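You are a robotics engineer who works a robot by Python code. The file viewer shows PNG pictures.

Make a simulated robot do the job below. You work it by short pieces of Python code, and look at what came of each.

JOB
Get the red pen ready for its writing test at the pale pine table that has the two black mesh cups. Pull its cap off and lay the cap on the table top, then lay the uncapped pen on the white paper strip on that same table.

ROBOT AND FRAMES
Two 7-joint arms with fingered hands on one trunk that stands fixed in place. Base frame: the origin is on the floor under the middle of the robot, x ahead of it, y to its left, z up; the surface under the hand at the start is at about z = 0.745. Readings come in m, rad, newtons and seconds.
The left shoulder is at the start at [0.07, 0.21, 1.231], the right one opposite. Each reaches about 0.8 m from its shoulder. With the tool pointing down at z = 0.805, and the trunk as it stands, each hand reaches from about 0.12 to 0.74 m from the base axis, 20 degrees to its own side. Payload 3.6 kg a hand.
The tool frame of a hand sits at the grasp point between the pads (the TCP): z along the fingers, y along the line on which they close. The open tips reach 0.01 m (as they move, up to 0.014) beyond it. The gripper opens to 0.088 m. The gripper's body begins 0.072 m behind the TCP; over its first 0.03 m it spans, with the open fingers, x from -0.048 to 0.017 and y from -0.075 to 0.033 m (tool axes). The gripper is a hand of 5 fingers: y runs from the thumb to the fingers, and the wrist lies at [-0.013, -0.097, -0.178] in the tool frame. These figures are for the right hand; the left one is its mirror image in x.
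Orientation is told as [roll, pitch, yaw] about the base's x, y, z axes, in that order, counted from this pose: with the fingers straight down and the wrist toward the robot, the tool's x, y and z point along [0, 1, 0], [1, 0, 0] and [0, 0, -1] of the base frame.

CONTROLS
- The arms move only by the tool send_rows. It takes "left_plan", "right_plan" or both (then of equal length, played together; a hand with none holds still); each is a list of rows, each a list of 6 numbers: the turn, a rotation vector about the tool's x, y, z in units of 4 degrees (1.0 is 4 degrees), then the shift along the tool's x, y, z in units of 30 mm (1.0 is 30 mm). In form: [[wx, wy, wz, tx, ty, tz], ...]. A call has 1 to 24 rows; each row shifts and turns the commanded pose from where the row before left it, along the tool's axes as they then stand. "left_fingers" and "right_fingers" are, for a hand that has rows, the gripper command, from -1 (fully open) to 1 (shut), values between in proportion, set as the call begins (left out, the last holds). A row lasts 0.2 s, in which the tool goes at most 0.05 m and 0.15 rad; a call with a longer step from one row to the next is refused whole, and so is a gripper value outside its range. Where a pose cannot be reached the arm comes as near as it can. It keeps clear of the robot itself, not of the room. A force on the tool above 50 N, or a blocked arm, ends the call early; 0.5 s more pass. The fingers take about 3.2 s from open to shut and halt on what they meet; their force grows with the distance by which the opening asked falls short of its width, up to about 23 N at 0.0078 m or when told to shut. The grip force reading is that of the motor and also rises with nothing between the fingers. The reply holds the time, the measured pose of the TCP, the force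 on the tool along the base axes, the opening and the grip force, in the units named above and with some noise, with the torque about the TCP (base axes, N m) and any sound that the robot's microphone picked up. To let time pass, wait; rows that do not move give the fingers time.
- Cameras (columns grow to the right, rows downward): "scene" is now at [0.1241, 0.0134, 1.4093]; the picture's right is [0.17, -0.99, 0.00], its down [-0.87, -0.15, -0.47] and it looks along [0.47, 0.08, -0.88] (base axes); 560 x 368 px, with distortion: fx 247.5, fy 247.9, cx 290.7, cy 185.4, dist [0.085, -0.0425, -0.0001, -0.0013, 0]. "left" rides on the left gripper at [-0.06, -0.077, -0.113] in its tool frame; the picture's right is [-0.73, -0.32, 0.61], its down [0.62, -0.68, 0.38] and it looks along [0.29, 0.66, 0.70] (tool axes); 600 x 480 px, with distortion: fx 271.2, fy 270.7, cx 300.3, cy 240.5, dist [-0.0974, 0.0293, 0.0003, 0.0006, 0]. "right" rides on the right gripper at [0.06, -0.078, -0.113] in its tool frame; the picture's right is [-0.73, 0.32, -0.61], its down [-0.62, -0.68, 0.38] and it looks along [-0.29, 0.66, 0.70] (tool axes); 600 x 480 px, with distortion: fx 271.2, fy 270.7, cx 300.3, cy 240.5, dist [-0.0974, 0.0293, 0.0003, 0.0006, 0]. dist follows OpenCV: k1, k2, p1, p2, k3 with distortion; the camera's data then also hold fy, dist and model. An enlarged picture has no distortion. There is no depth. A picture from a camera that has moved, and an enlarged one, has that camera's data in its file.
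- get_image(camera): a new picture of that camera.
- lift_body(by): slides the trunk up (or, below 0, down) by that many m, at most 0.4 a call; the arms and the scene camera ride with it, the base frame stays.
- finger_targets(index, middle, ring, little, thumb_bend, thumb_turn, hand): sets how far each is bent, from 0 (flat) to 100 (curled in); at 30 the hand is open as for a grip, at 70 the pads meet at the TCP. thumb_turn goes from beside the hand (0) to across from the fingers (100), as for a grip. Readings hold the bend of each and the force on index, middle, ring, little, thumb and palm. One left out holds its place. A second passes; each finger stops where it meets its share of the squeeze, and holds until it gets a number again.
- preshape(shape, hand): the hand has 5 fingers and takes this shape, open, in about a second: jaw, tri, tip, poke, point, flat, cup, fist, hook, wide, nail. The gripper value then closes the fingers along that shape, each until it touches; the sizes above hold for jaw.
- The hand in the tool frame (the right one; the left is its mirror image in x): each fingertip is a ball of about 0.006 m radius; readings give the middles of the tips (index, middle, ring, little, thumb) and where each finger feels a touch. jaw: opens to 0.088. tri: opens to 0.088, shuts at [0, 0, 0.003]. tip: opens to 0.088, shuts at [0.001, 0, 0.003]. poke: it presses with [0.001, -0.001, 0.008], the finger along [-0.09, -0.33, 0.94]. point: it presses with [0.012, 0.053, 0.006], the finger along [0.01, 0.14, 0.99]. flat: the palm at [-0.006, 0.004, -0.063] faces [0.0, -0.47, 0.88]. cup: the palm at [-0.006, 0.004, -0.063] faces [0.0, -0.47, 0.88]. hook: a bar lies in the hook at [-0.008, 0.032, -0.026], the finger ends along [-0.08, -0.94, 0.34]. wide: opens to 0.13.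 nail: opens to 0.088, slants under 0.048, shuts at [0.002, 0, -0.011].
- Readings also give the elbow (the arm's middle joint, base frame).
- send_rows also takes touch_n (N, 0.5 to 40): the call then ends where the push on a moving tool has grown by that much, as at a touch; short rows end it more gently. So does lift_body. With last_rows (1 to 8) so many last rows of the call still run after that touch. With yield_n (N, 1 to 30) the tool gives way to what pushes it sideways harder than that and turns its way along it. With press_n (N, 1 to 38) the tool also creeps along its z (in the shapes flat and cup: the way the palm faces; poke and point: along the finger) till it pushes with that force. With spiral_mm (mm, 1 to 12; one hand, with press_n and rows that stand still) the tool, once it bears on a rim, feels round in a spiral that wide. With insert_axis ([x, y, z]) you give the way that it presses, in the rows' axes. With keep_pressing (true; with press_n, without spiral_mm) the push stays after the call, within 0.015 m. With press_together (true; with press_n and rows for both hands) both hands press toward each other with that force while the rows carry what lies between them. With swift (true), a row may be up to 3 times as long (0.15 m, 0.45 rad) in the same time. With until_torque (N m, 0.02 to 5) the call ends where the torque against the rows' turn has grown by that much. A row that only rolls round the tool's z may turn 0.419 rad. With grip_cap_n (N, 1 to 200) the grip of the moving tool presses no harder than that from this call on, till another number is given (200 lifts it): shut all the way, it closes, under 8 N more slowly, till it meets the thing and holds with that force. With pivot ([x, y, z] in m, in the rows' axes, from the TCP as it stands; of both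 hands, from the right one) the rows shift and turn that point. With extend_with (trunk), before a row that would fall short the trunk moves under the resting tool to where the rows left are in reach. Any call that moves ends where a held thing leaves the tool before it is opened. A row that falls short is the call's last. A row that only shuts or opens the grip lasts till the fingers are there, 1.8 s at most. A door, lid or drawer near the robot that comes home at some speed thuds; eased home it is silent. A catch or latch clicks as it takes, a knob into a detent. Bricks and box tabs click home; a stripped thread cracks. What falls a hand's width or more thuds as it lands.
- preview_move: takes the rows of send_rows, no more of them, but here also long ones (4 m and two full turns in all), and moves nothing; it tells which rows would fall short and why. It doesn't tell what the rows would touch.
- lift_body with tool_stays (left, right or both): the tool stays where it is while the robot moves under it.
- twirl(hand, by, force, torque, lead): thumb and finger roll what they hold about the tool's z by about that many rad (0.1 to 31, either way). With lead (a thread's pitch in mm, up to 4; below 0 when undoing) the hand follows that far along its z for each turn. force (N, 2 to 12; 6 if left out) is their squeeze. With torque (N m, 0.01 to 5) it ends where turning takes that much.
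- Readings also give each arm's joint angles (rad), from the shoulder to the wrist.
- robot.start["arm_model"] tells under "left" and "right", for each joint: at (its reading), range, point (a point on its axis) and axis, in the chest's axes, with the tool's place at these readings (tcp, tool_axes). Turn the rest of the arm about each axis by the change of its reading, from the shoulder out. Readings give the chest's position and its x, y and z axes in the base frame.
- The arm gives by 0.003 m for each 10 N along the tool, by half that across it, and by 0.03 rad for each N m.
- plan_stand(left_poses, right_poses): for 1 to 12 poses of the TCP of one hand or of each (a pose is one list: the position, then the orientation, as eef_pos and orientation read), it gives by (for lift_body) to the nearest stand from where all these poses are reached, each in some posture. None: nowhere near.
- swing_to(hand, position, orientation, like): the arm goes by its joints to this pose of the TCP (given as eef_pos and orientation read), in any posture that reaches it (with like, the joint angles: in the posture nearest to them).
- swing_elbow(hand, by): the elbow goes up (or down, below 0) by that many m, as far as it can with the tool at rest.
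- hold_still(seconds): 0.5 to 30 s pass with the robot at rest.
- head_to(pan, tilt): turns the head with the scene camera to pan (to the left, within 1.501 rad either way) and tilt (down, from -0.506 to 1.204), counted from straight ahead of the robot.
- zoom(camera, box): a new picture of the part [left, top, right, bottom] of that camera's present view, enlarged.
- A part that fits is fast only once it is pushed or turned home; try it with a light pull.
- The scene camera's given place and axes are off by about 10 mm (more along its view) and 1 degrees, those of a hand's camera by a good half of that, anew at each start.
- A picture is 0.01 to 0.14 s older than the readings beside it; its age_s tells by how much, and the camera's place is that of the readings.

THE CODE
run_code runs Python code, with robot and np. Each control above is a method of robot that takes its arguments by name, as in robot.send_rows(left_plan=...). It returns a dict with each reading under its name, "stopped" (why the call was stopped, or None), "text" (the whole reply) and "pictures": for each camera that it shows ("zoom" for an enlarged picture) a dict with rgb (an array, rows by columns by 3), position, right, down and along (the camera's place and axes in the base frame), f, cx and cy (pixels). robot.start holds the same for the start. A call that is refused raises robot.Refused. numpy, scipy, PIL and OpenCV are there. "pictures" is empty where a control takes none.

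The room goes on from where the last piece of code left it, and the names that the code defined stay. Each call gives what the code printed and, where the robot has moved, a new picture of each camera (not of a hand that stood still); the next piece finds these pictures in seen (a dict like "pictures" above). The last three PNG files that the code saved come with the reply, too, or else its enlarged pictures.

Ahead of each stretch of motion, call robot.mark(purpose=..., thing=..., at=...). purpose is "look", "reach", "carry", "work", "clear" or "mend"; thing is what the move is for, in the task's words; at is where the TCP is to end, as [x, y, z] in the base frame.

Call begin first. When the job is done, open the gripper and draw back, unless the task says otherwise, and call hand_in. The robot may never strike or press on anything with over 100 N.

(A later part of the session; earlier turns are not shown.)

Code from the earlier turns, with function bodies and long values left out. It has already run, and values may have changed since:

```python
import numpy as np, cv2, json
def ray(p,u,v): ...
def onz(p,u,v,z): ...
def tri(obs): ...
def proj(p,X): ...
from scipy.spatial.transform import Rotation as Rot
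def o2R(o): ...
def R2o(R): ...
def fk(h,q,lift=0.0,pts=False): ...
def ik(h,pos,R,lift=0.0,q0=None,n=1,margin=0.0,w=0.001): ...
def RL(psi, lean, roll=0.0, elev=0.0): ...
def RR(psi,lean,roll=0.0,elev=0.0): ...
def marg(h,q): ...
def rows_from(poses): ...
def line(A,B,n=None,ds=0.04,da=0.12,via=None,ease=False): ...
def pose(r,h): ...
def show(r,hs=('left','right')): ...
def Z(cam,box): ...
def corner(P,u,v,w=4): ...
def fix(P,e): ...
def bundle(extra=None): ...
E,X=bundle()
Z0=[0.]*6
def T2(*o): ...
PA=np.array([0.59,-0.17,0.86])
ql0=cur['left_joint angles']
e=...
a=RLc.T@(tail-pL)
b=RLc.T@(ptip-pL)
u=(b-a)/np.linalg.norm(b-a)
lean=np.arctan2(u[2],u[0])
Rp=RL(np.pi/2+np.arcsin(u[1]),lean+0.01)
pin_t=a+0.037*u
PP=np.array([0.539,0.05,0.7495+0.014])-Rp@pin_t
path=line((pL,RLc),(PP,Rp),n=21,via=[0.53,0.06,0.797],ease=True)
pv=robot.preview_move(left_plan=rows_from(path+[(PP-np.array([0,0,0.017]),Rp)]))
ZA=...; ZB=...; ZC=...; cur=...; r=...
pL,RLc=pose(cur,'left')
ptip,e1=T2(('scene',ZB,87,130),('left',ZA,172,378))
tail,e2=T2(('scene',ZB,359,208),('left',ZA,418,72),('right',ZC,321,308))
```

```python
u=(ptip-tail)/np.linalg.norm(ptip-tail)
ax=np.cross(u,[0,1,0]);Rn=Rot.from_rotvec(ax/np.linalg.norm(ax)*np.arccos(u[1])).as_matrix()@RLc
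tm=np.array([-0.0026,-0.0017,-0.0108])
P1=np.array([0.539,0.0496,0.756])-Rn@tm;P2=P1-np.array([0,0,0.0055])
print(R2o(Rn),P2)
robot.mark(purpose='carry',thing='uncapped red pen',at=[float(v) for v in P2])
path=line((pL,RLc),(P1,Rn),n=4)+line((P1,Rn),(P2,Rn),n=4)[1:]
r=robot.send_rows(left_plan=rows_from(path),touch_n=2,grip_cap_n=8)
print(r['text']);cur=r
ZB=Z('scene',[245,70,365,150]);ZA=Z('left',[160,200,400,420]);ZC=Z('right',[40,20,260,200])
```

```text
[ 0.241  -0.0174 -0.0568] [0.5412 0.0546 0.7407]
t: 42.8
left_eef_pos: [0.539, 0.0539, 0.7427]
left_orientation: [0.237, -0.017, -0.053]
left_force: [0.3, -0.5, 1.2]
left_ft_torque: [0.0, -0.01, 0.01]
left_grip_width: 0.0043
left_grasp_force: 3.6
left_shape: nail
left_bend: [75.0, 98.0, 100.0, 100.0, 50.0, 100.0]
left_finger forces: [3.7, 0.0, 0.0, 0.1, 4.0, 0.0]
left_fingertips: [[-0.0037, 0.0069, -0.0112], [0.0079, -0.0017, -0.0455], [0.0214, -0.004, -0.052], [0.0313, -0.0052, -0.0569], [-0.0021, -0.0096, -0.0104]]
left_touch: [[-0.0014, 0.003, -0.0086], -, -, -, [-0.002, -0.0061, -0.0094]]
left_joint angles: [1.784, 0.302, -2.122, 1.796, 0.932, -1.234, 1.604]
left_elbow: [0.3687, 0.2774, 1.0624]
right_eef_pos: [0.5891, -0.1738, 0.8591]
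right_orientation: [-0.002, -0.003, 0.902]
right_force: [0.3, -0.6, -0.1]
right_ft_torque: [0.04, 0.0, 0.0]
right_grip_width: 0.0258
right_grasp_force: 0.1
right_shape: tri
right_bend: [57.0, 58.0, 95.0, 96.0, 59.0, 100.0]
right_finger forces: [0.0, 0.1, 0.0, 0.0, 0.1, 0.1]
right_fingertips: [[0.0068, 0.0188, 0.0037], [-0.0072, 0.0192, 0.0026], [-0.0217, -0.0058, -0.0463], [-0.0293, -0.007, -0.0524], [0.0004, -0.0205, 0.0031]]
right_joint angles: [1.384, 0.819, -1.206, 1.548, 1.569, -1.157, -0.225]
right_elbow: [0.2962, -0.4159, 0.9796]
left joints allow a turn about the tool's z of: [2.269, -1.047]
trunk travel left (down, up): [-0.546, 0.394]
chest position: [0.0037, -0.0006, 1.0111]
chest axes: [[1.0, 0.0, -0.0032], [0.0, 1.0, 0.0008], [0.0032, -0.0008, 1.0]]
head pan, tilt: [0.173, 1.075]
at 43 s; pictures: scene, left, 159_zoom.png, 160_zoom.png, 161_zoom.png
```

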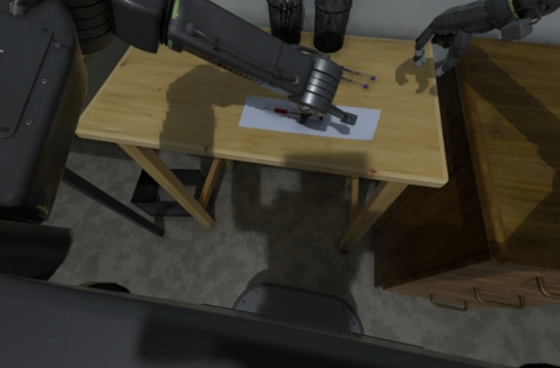

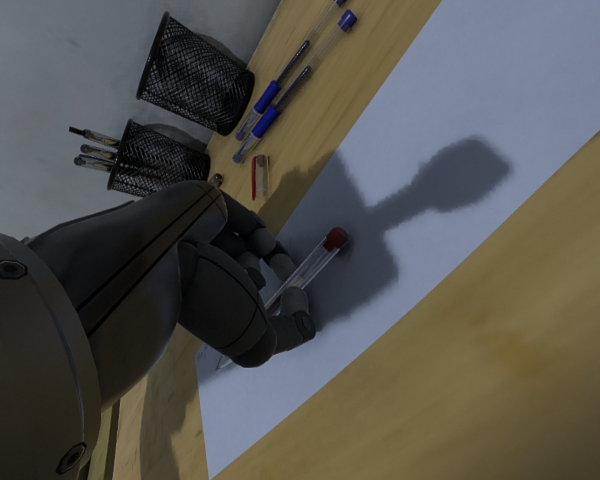

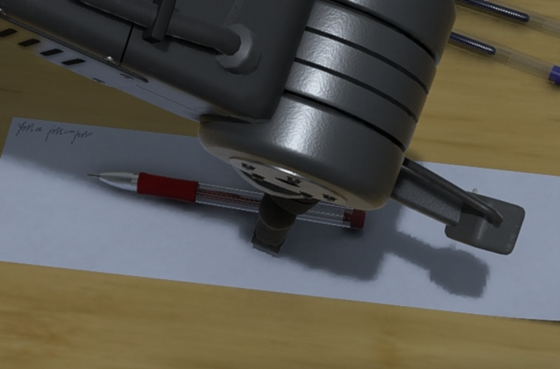

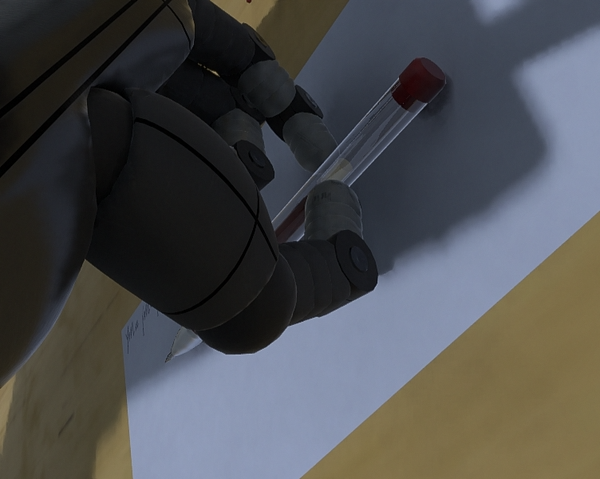

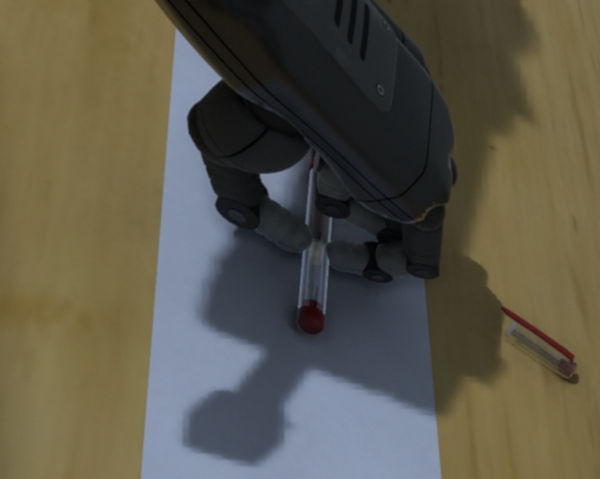

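```python
ptip,e1=T2(('scene',ZB,88,175),('left',ZA,164,362));tail,e2=T2(('scene',ZB,357,218),('left',ZA,422,79),('right',ZC,311,322))
print(ptip,tail,np.round(e1,4),np.round(e2,4))
if max(ptip[2],tail[2])<0.7545:
    PB=np.array([0.47,0.25,0.87])
    robot.mark(purpose='clear',thing='uncapped red pen',at=[float(v) for v in PB])
    r=robot.send_rows(left_plan=[Z0],left_fingers=0.45)
    print(r['left_grip_width'],r['left_finger forces'],r['stopped'])
    if r['left_grip_width']>0.018:
        A=pose(r,'left');P1=A[0]+np.array([0,0,0.025])
        path=line(A,(P1,A[1]),n=3)+line((P1,A[1]),(PB,o2R([0.1,-0.1,-0.3])),n=9,via=[0.535,0.07,0.86])[1:]
        r=robot.send_rows(left_plan=rows_from(path))
    print(r['text']);cur=r
    ZB=Z('scene',[225,20,405,150]);ZC=Z('right',[50,20,370,276])
```

```text
[0.543  0.1484 0.7522] [0.5367 0.0124 0.75  ] [0.001 0.001] [0.0006 0.0006 0.0008]
0.0292 [0.2, 0.1, 0.0, 0.0, 0.1, 0.1] None
t: 47.7
left_eef_pos: [0.4682, 0.2489, 0.8685]
left_orientation: [0.095, -0.098, -0.298]
left_force: [0.2, -0.6, -0.7]
left_ft_torque: [0.0, 0.0, 0.0]
left_grip_width: 0.0249
left_grasp_force: 0.1
left_shape: nail
left_bend: [70.0, 93.0, 95.0, 96.0, 50.0, 100.0]
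left_finger forces: [0.1, 0.0, 0.1, 0.0, 0.1, 0.1]
left_fingertips: [[-0.0023, 0.0176, -0.0111], [0.0068, -0.0024, -0.0397], [0.0216, -0.0056, -0.0462], [0.0316, -0.0069, -0.0518], [-0.0024, -0.0186, -0.0121]]
left_joint angles: [2.169, 1.304, -2.129, 2.313, 1.089, -0.993, 0.845]
left_elbow: [0.1648, 0.5014, 1.0563]
right_eef_pos: [0.5895, -0.1731, 0.8588]
right_orientation: [-0.002, -0.002, 0.902]
right_force: [0.7, -0.8, 0.1]
right_ft_torque: [0.0, -0.02, 0.0]
right_grip_width: 0.0258
right_grasp_force: 0.0
right_shape: tri
right_bend: [57.0, 58.0, 95.0, 96.0, 59.0, 100.0]
right_finger forces: [0.0, 0.0, 0.0, 0.1, 0.0, 0.0]
right_fingertips: [[0.0068, 0.0188, 0.0037], [-0.0072, 0.0192, 0.0026], [-0.0217, -0.0058, -0.0463], [-0.0293, -0.007, -0.0524], [0.0004, -0.0205, 0.0031]]
right_joint angles: [1.384, 0.815, -1.206, 1.543, 1.569, -1.157, -0.229]
right_elbow: [0.2975, -0.4145, 0.9768]
left joints allow a turn about the tool's z of: [2.094, -1.571]
trunk travel left (down, up): [-0.546, 0.394]
chest position: [0.0029, 0.0013, 1.0106]
chest axes: [[1.0, -0.0001, -0.0029], [0.0001, 1.0, 0.0], [0.0029, 0.0, 1.0]]
head pan, tilt: [0.173, 1.075]
at 48 s; pictures: scene, left, 165_zoom.png, 166_zoom.png
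```

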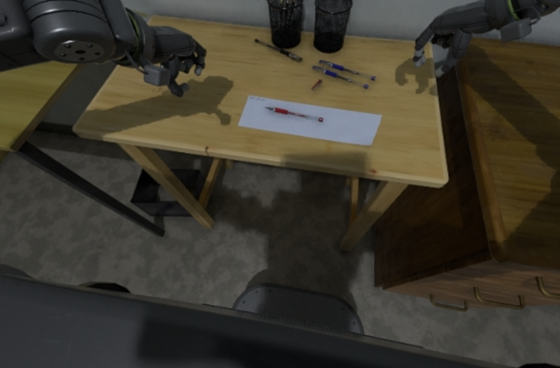

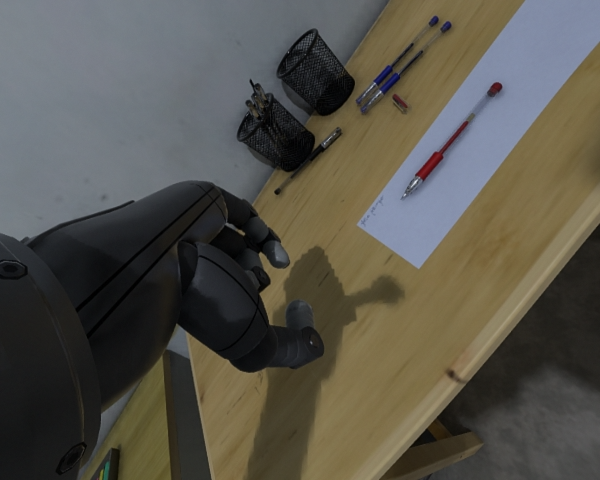

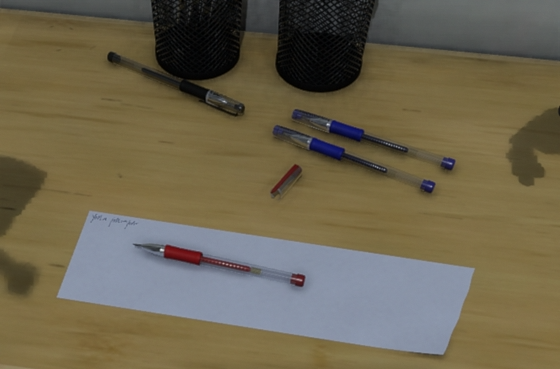

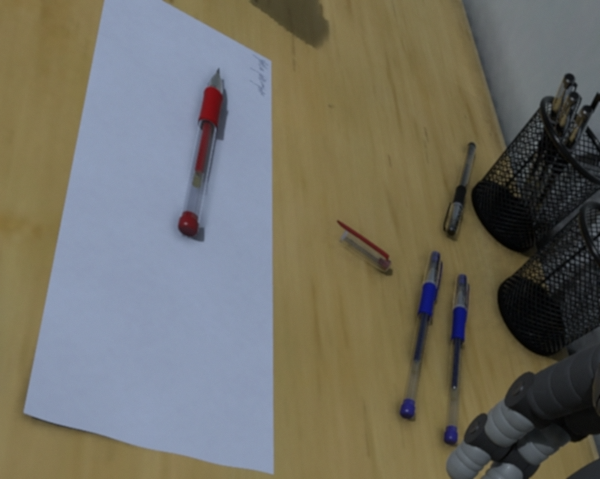

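```python
import time;time.sleep(2)
g=robot.zoom(camera='scene',box=[225,20,405,150]);P=g['pictures']['zoom'];Pf=fix(P,E['scene'])
for k,q in {'FL':(90,211),'FR':(475,268),'NR':(443,354),'NL':(57,297)}.items():
    x=onz(Pf,*corner(P,*q,w=6),X[k][2]);print(k,x,x-X[k])
print('tip',onz(Pf,133,244,.75),'tail',onz(Pf,304,281,.75),'cap',onz(Pf,286,182,.75),'black pen tail',onz(Pf,113,57,.7505)-X['bt'])
```

```text
FL [0.5842 0.1956 0.7447] [-0.0028  0.0003  0.    ]
FR [ 0.5712 -0.1229  0.7441] [-0.0137  0.0005  0.    ]
NR [ 0.4794 -0.0987  0.7469] [-0.0133  0.0038  0.    ]
NL [0.4888 0.1987 0.7447] [-0.0028  0.0037  0.    ]
tip [0.5476 0.1495 0.75  ] tail [0.5307 0.0097 0.75  ] cap [0.6374 0.0363 0.75  ] black pen tail [-0.0015 -0.0007 -0.0004]
at 48 s; pictures: 168_zoom.png
```

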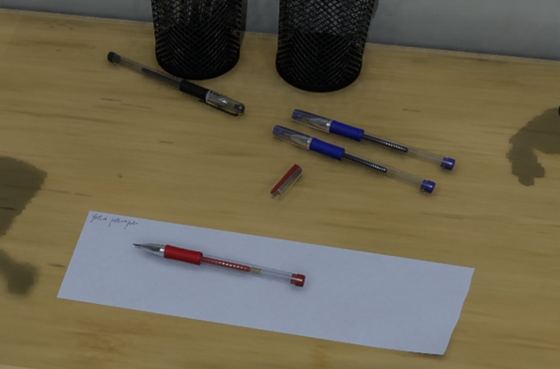

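Request:
hand_in()

```text
Handed in.
```

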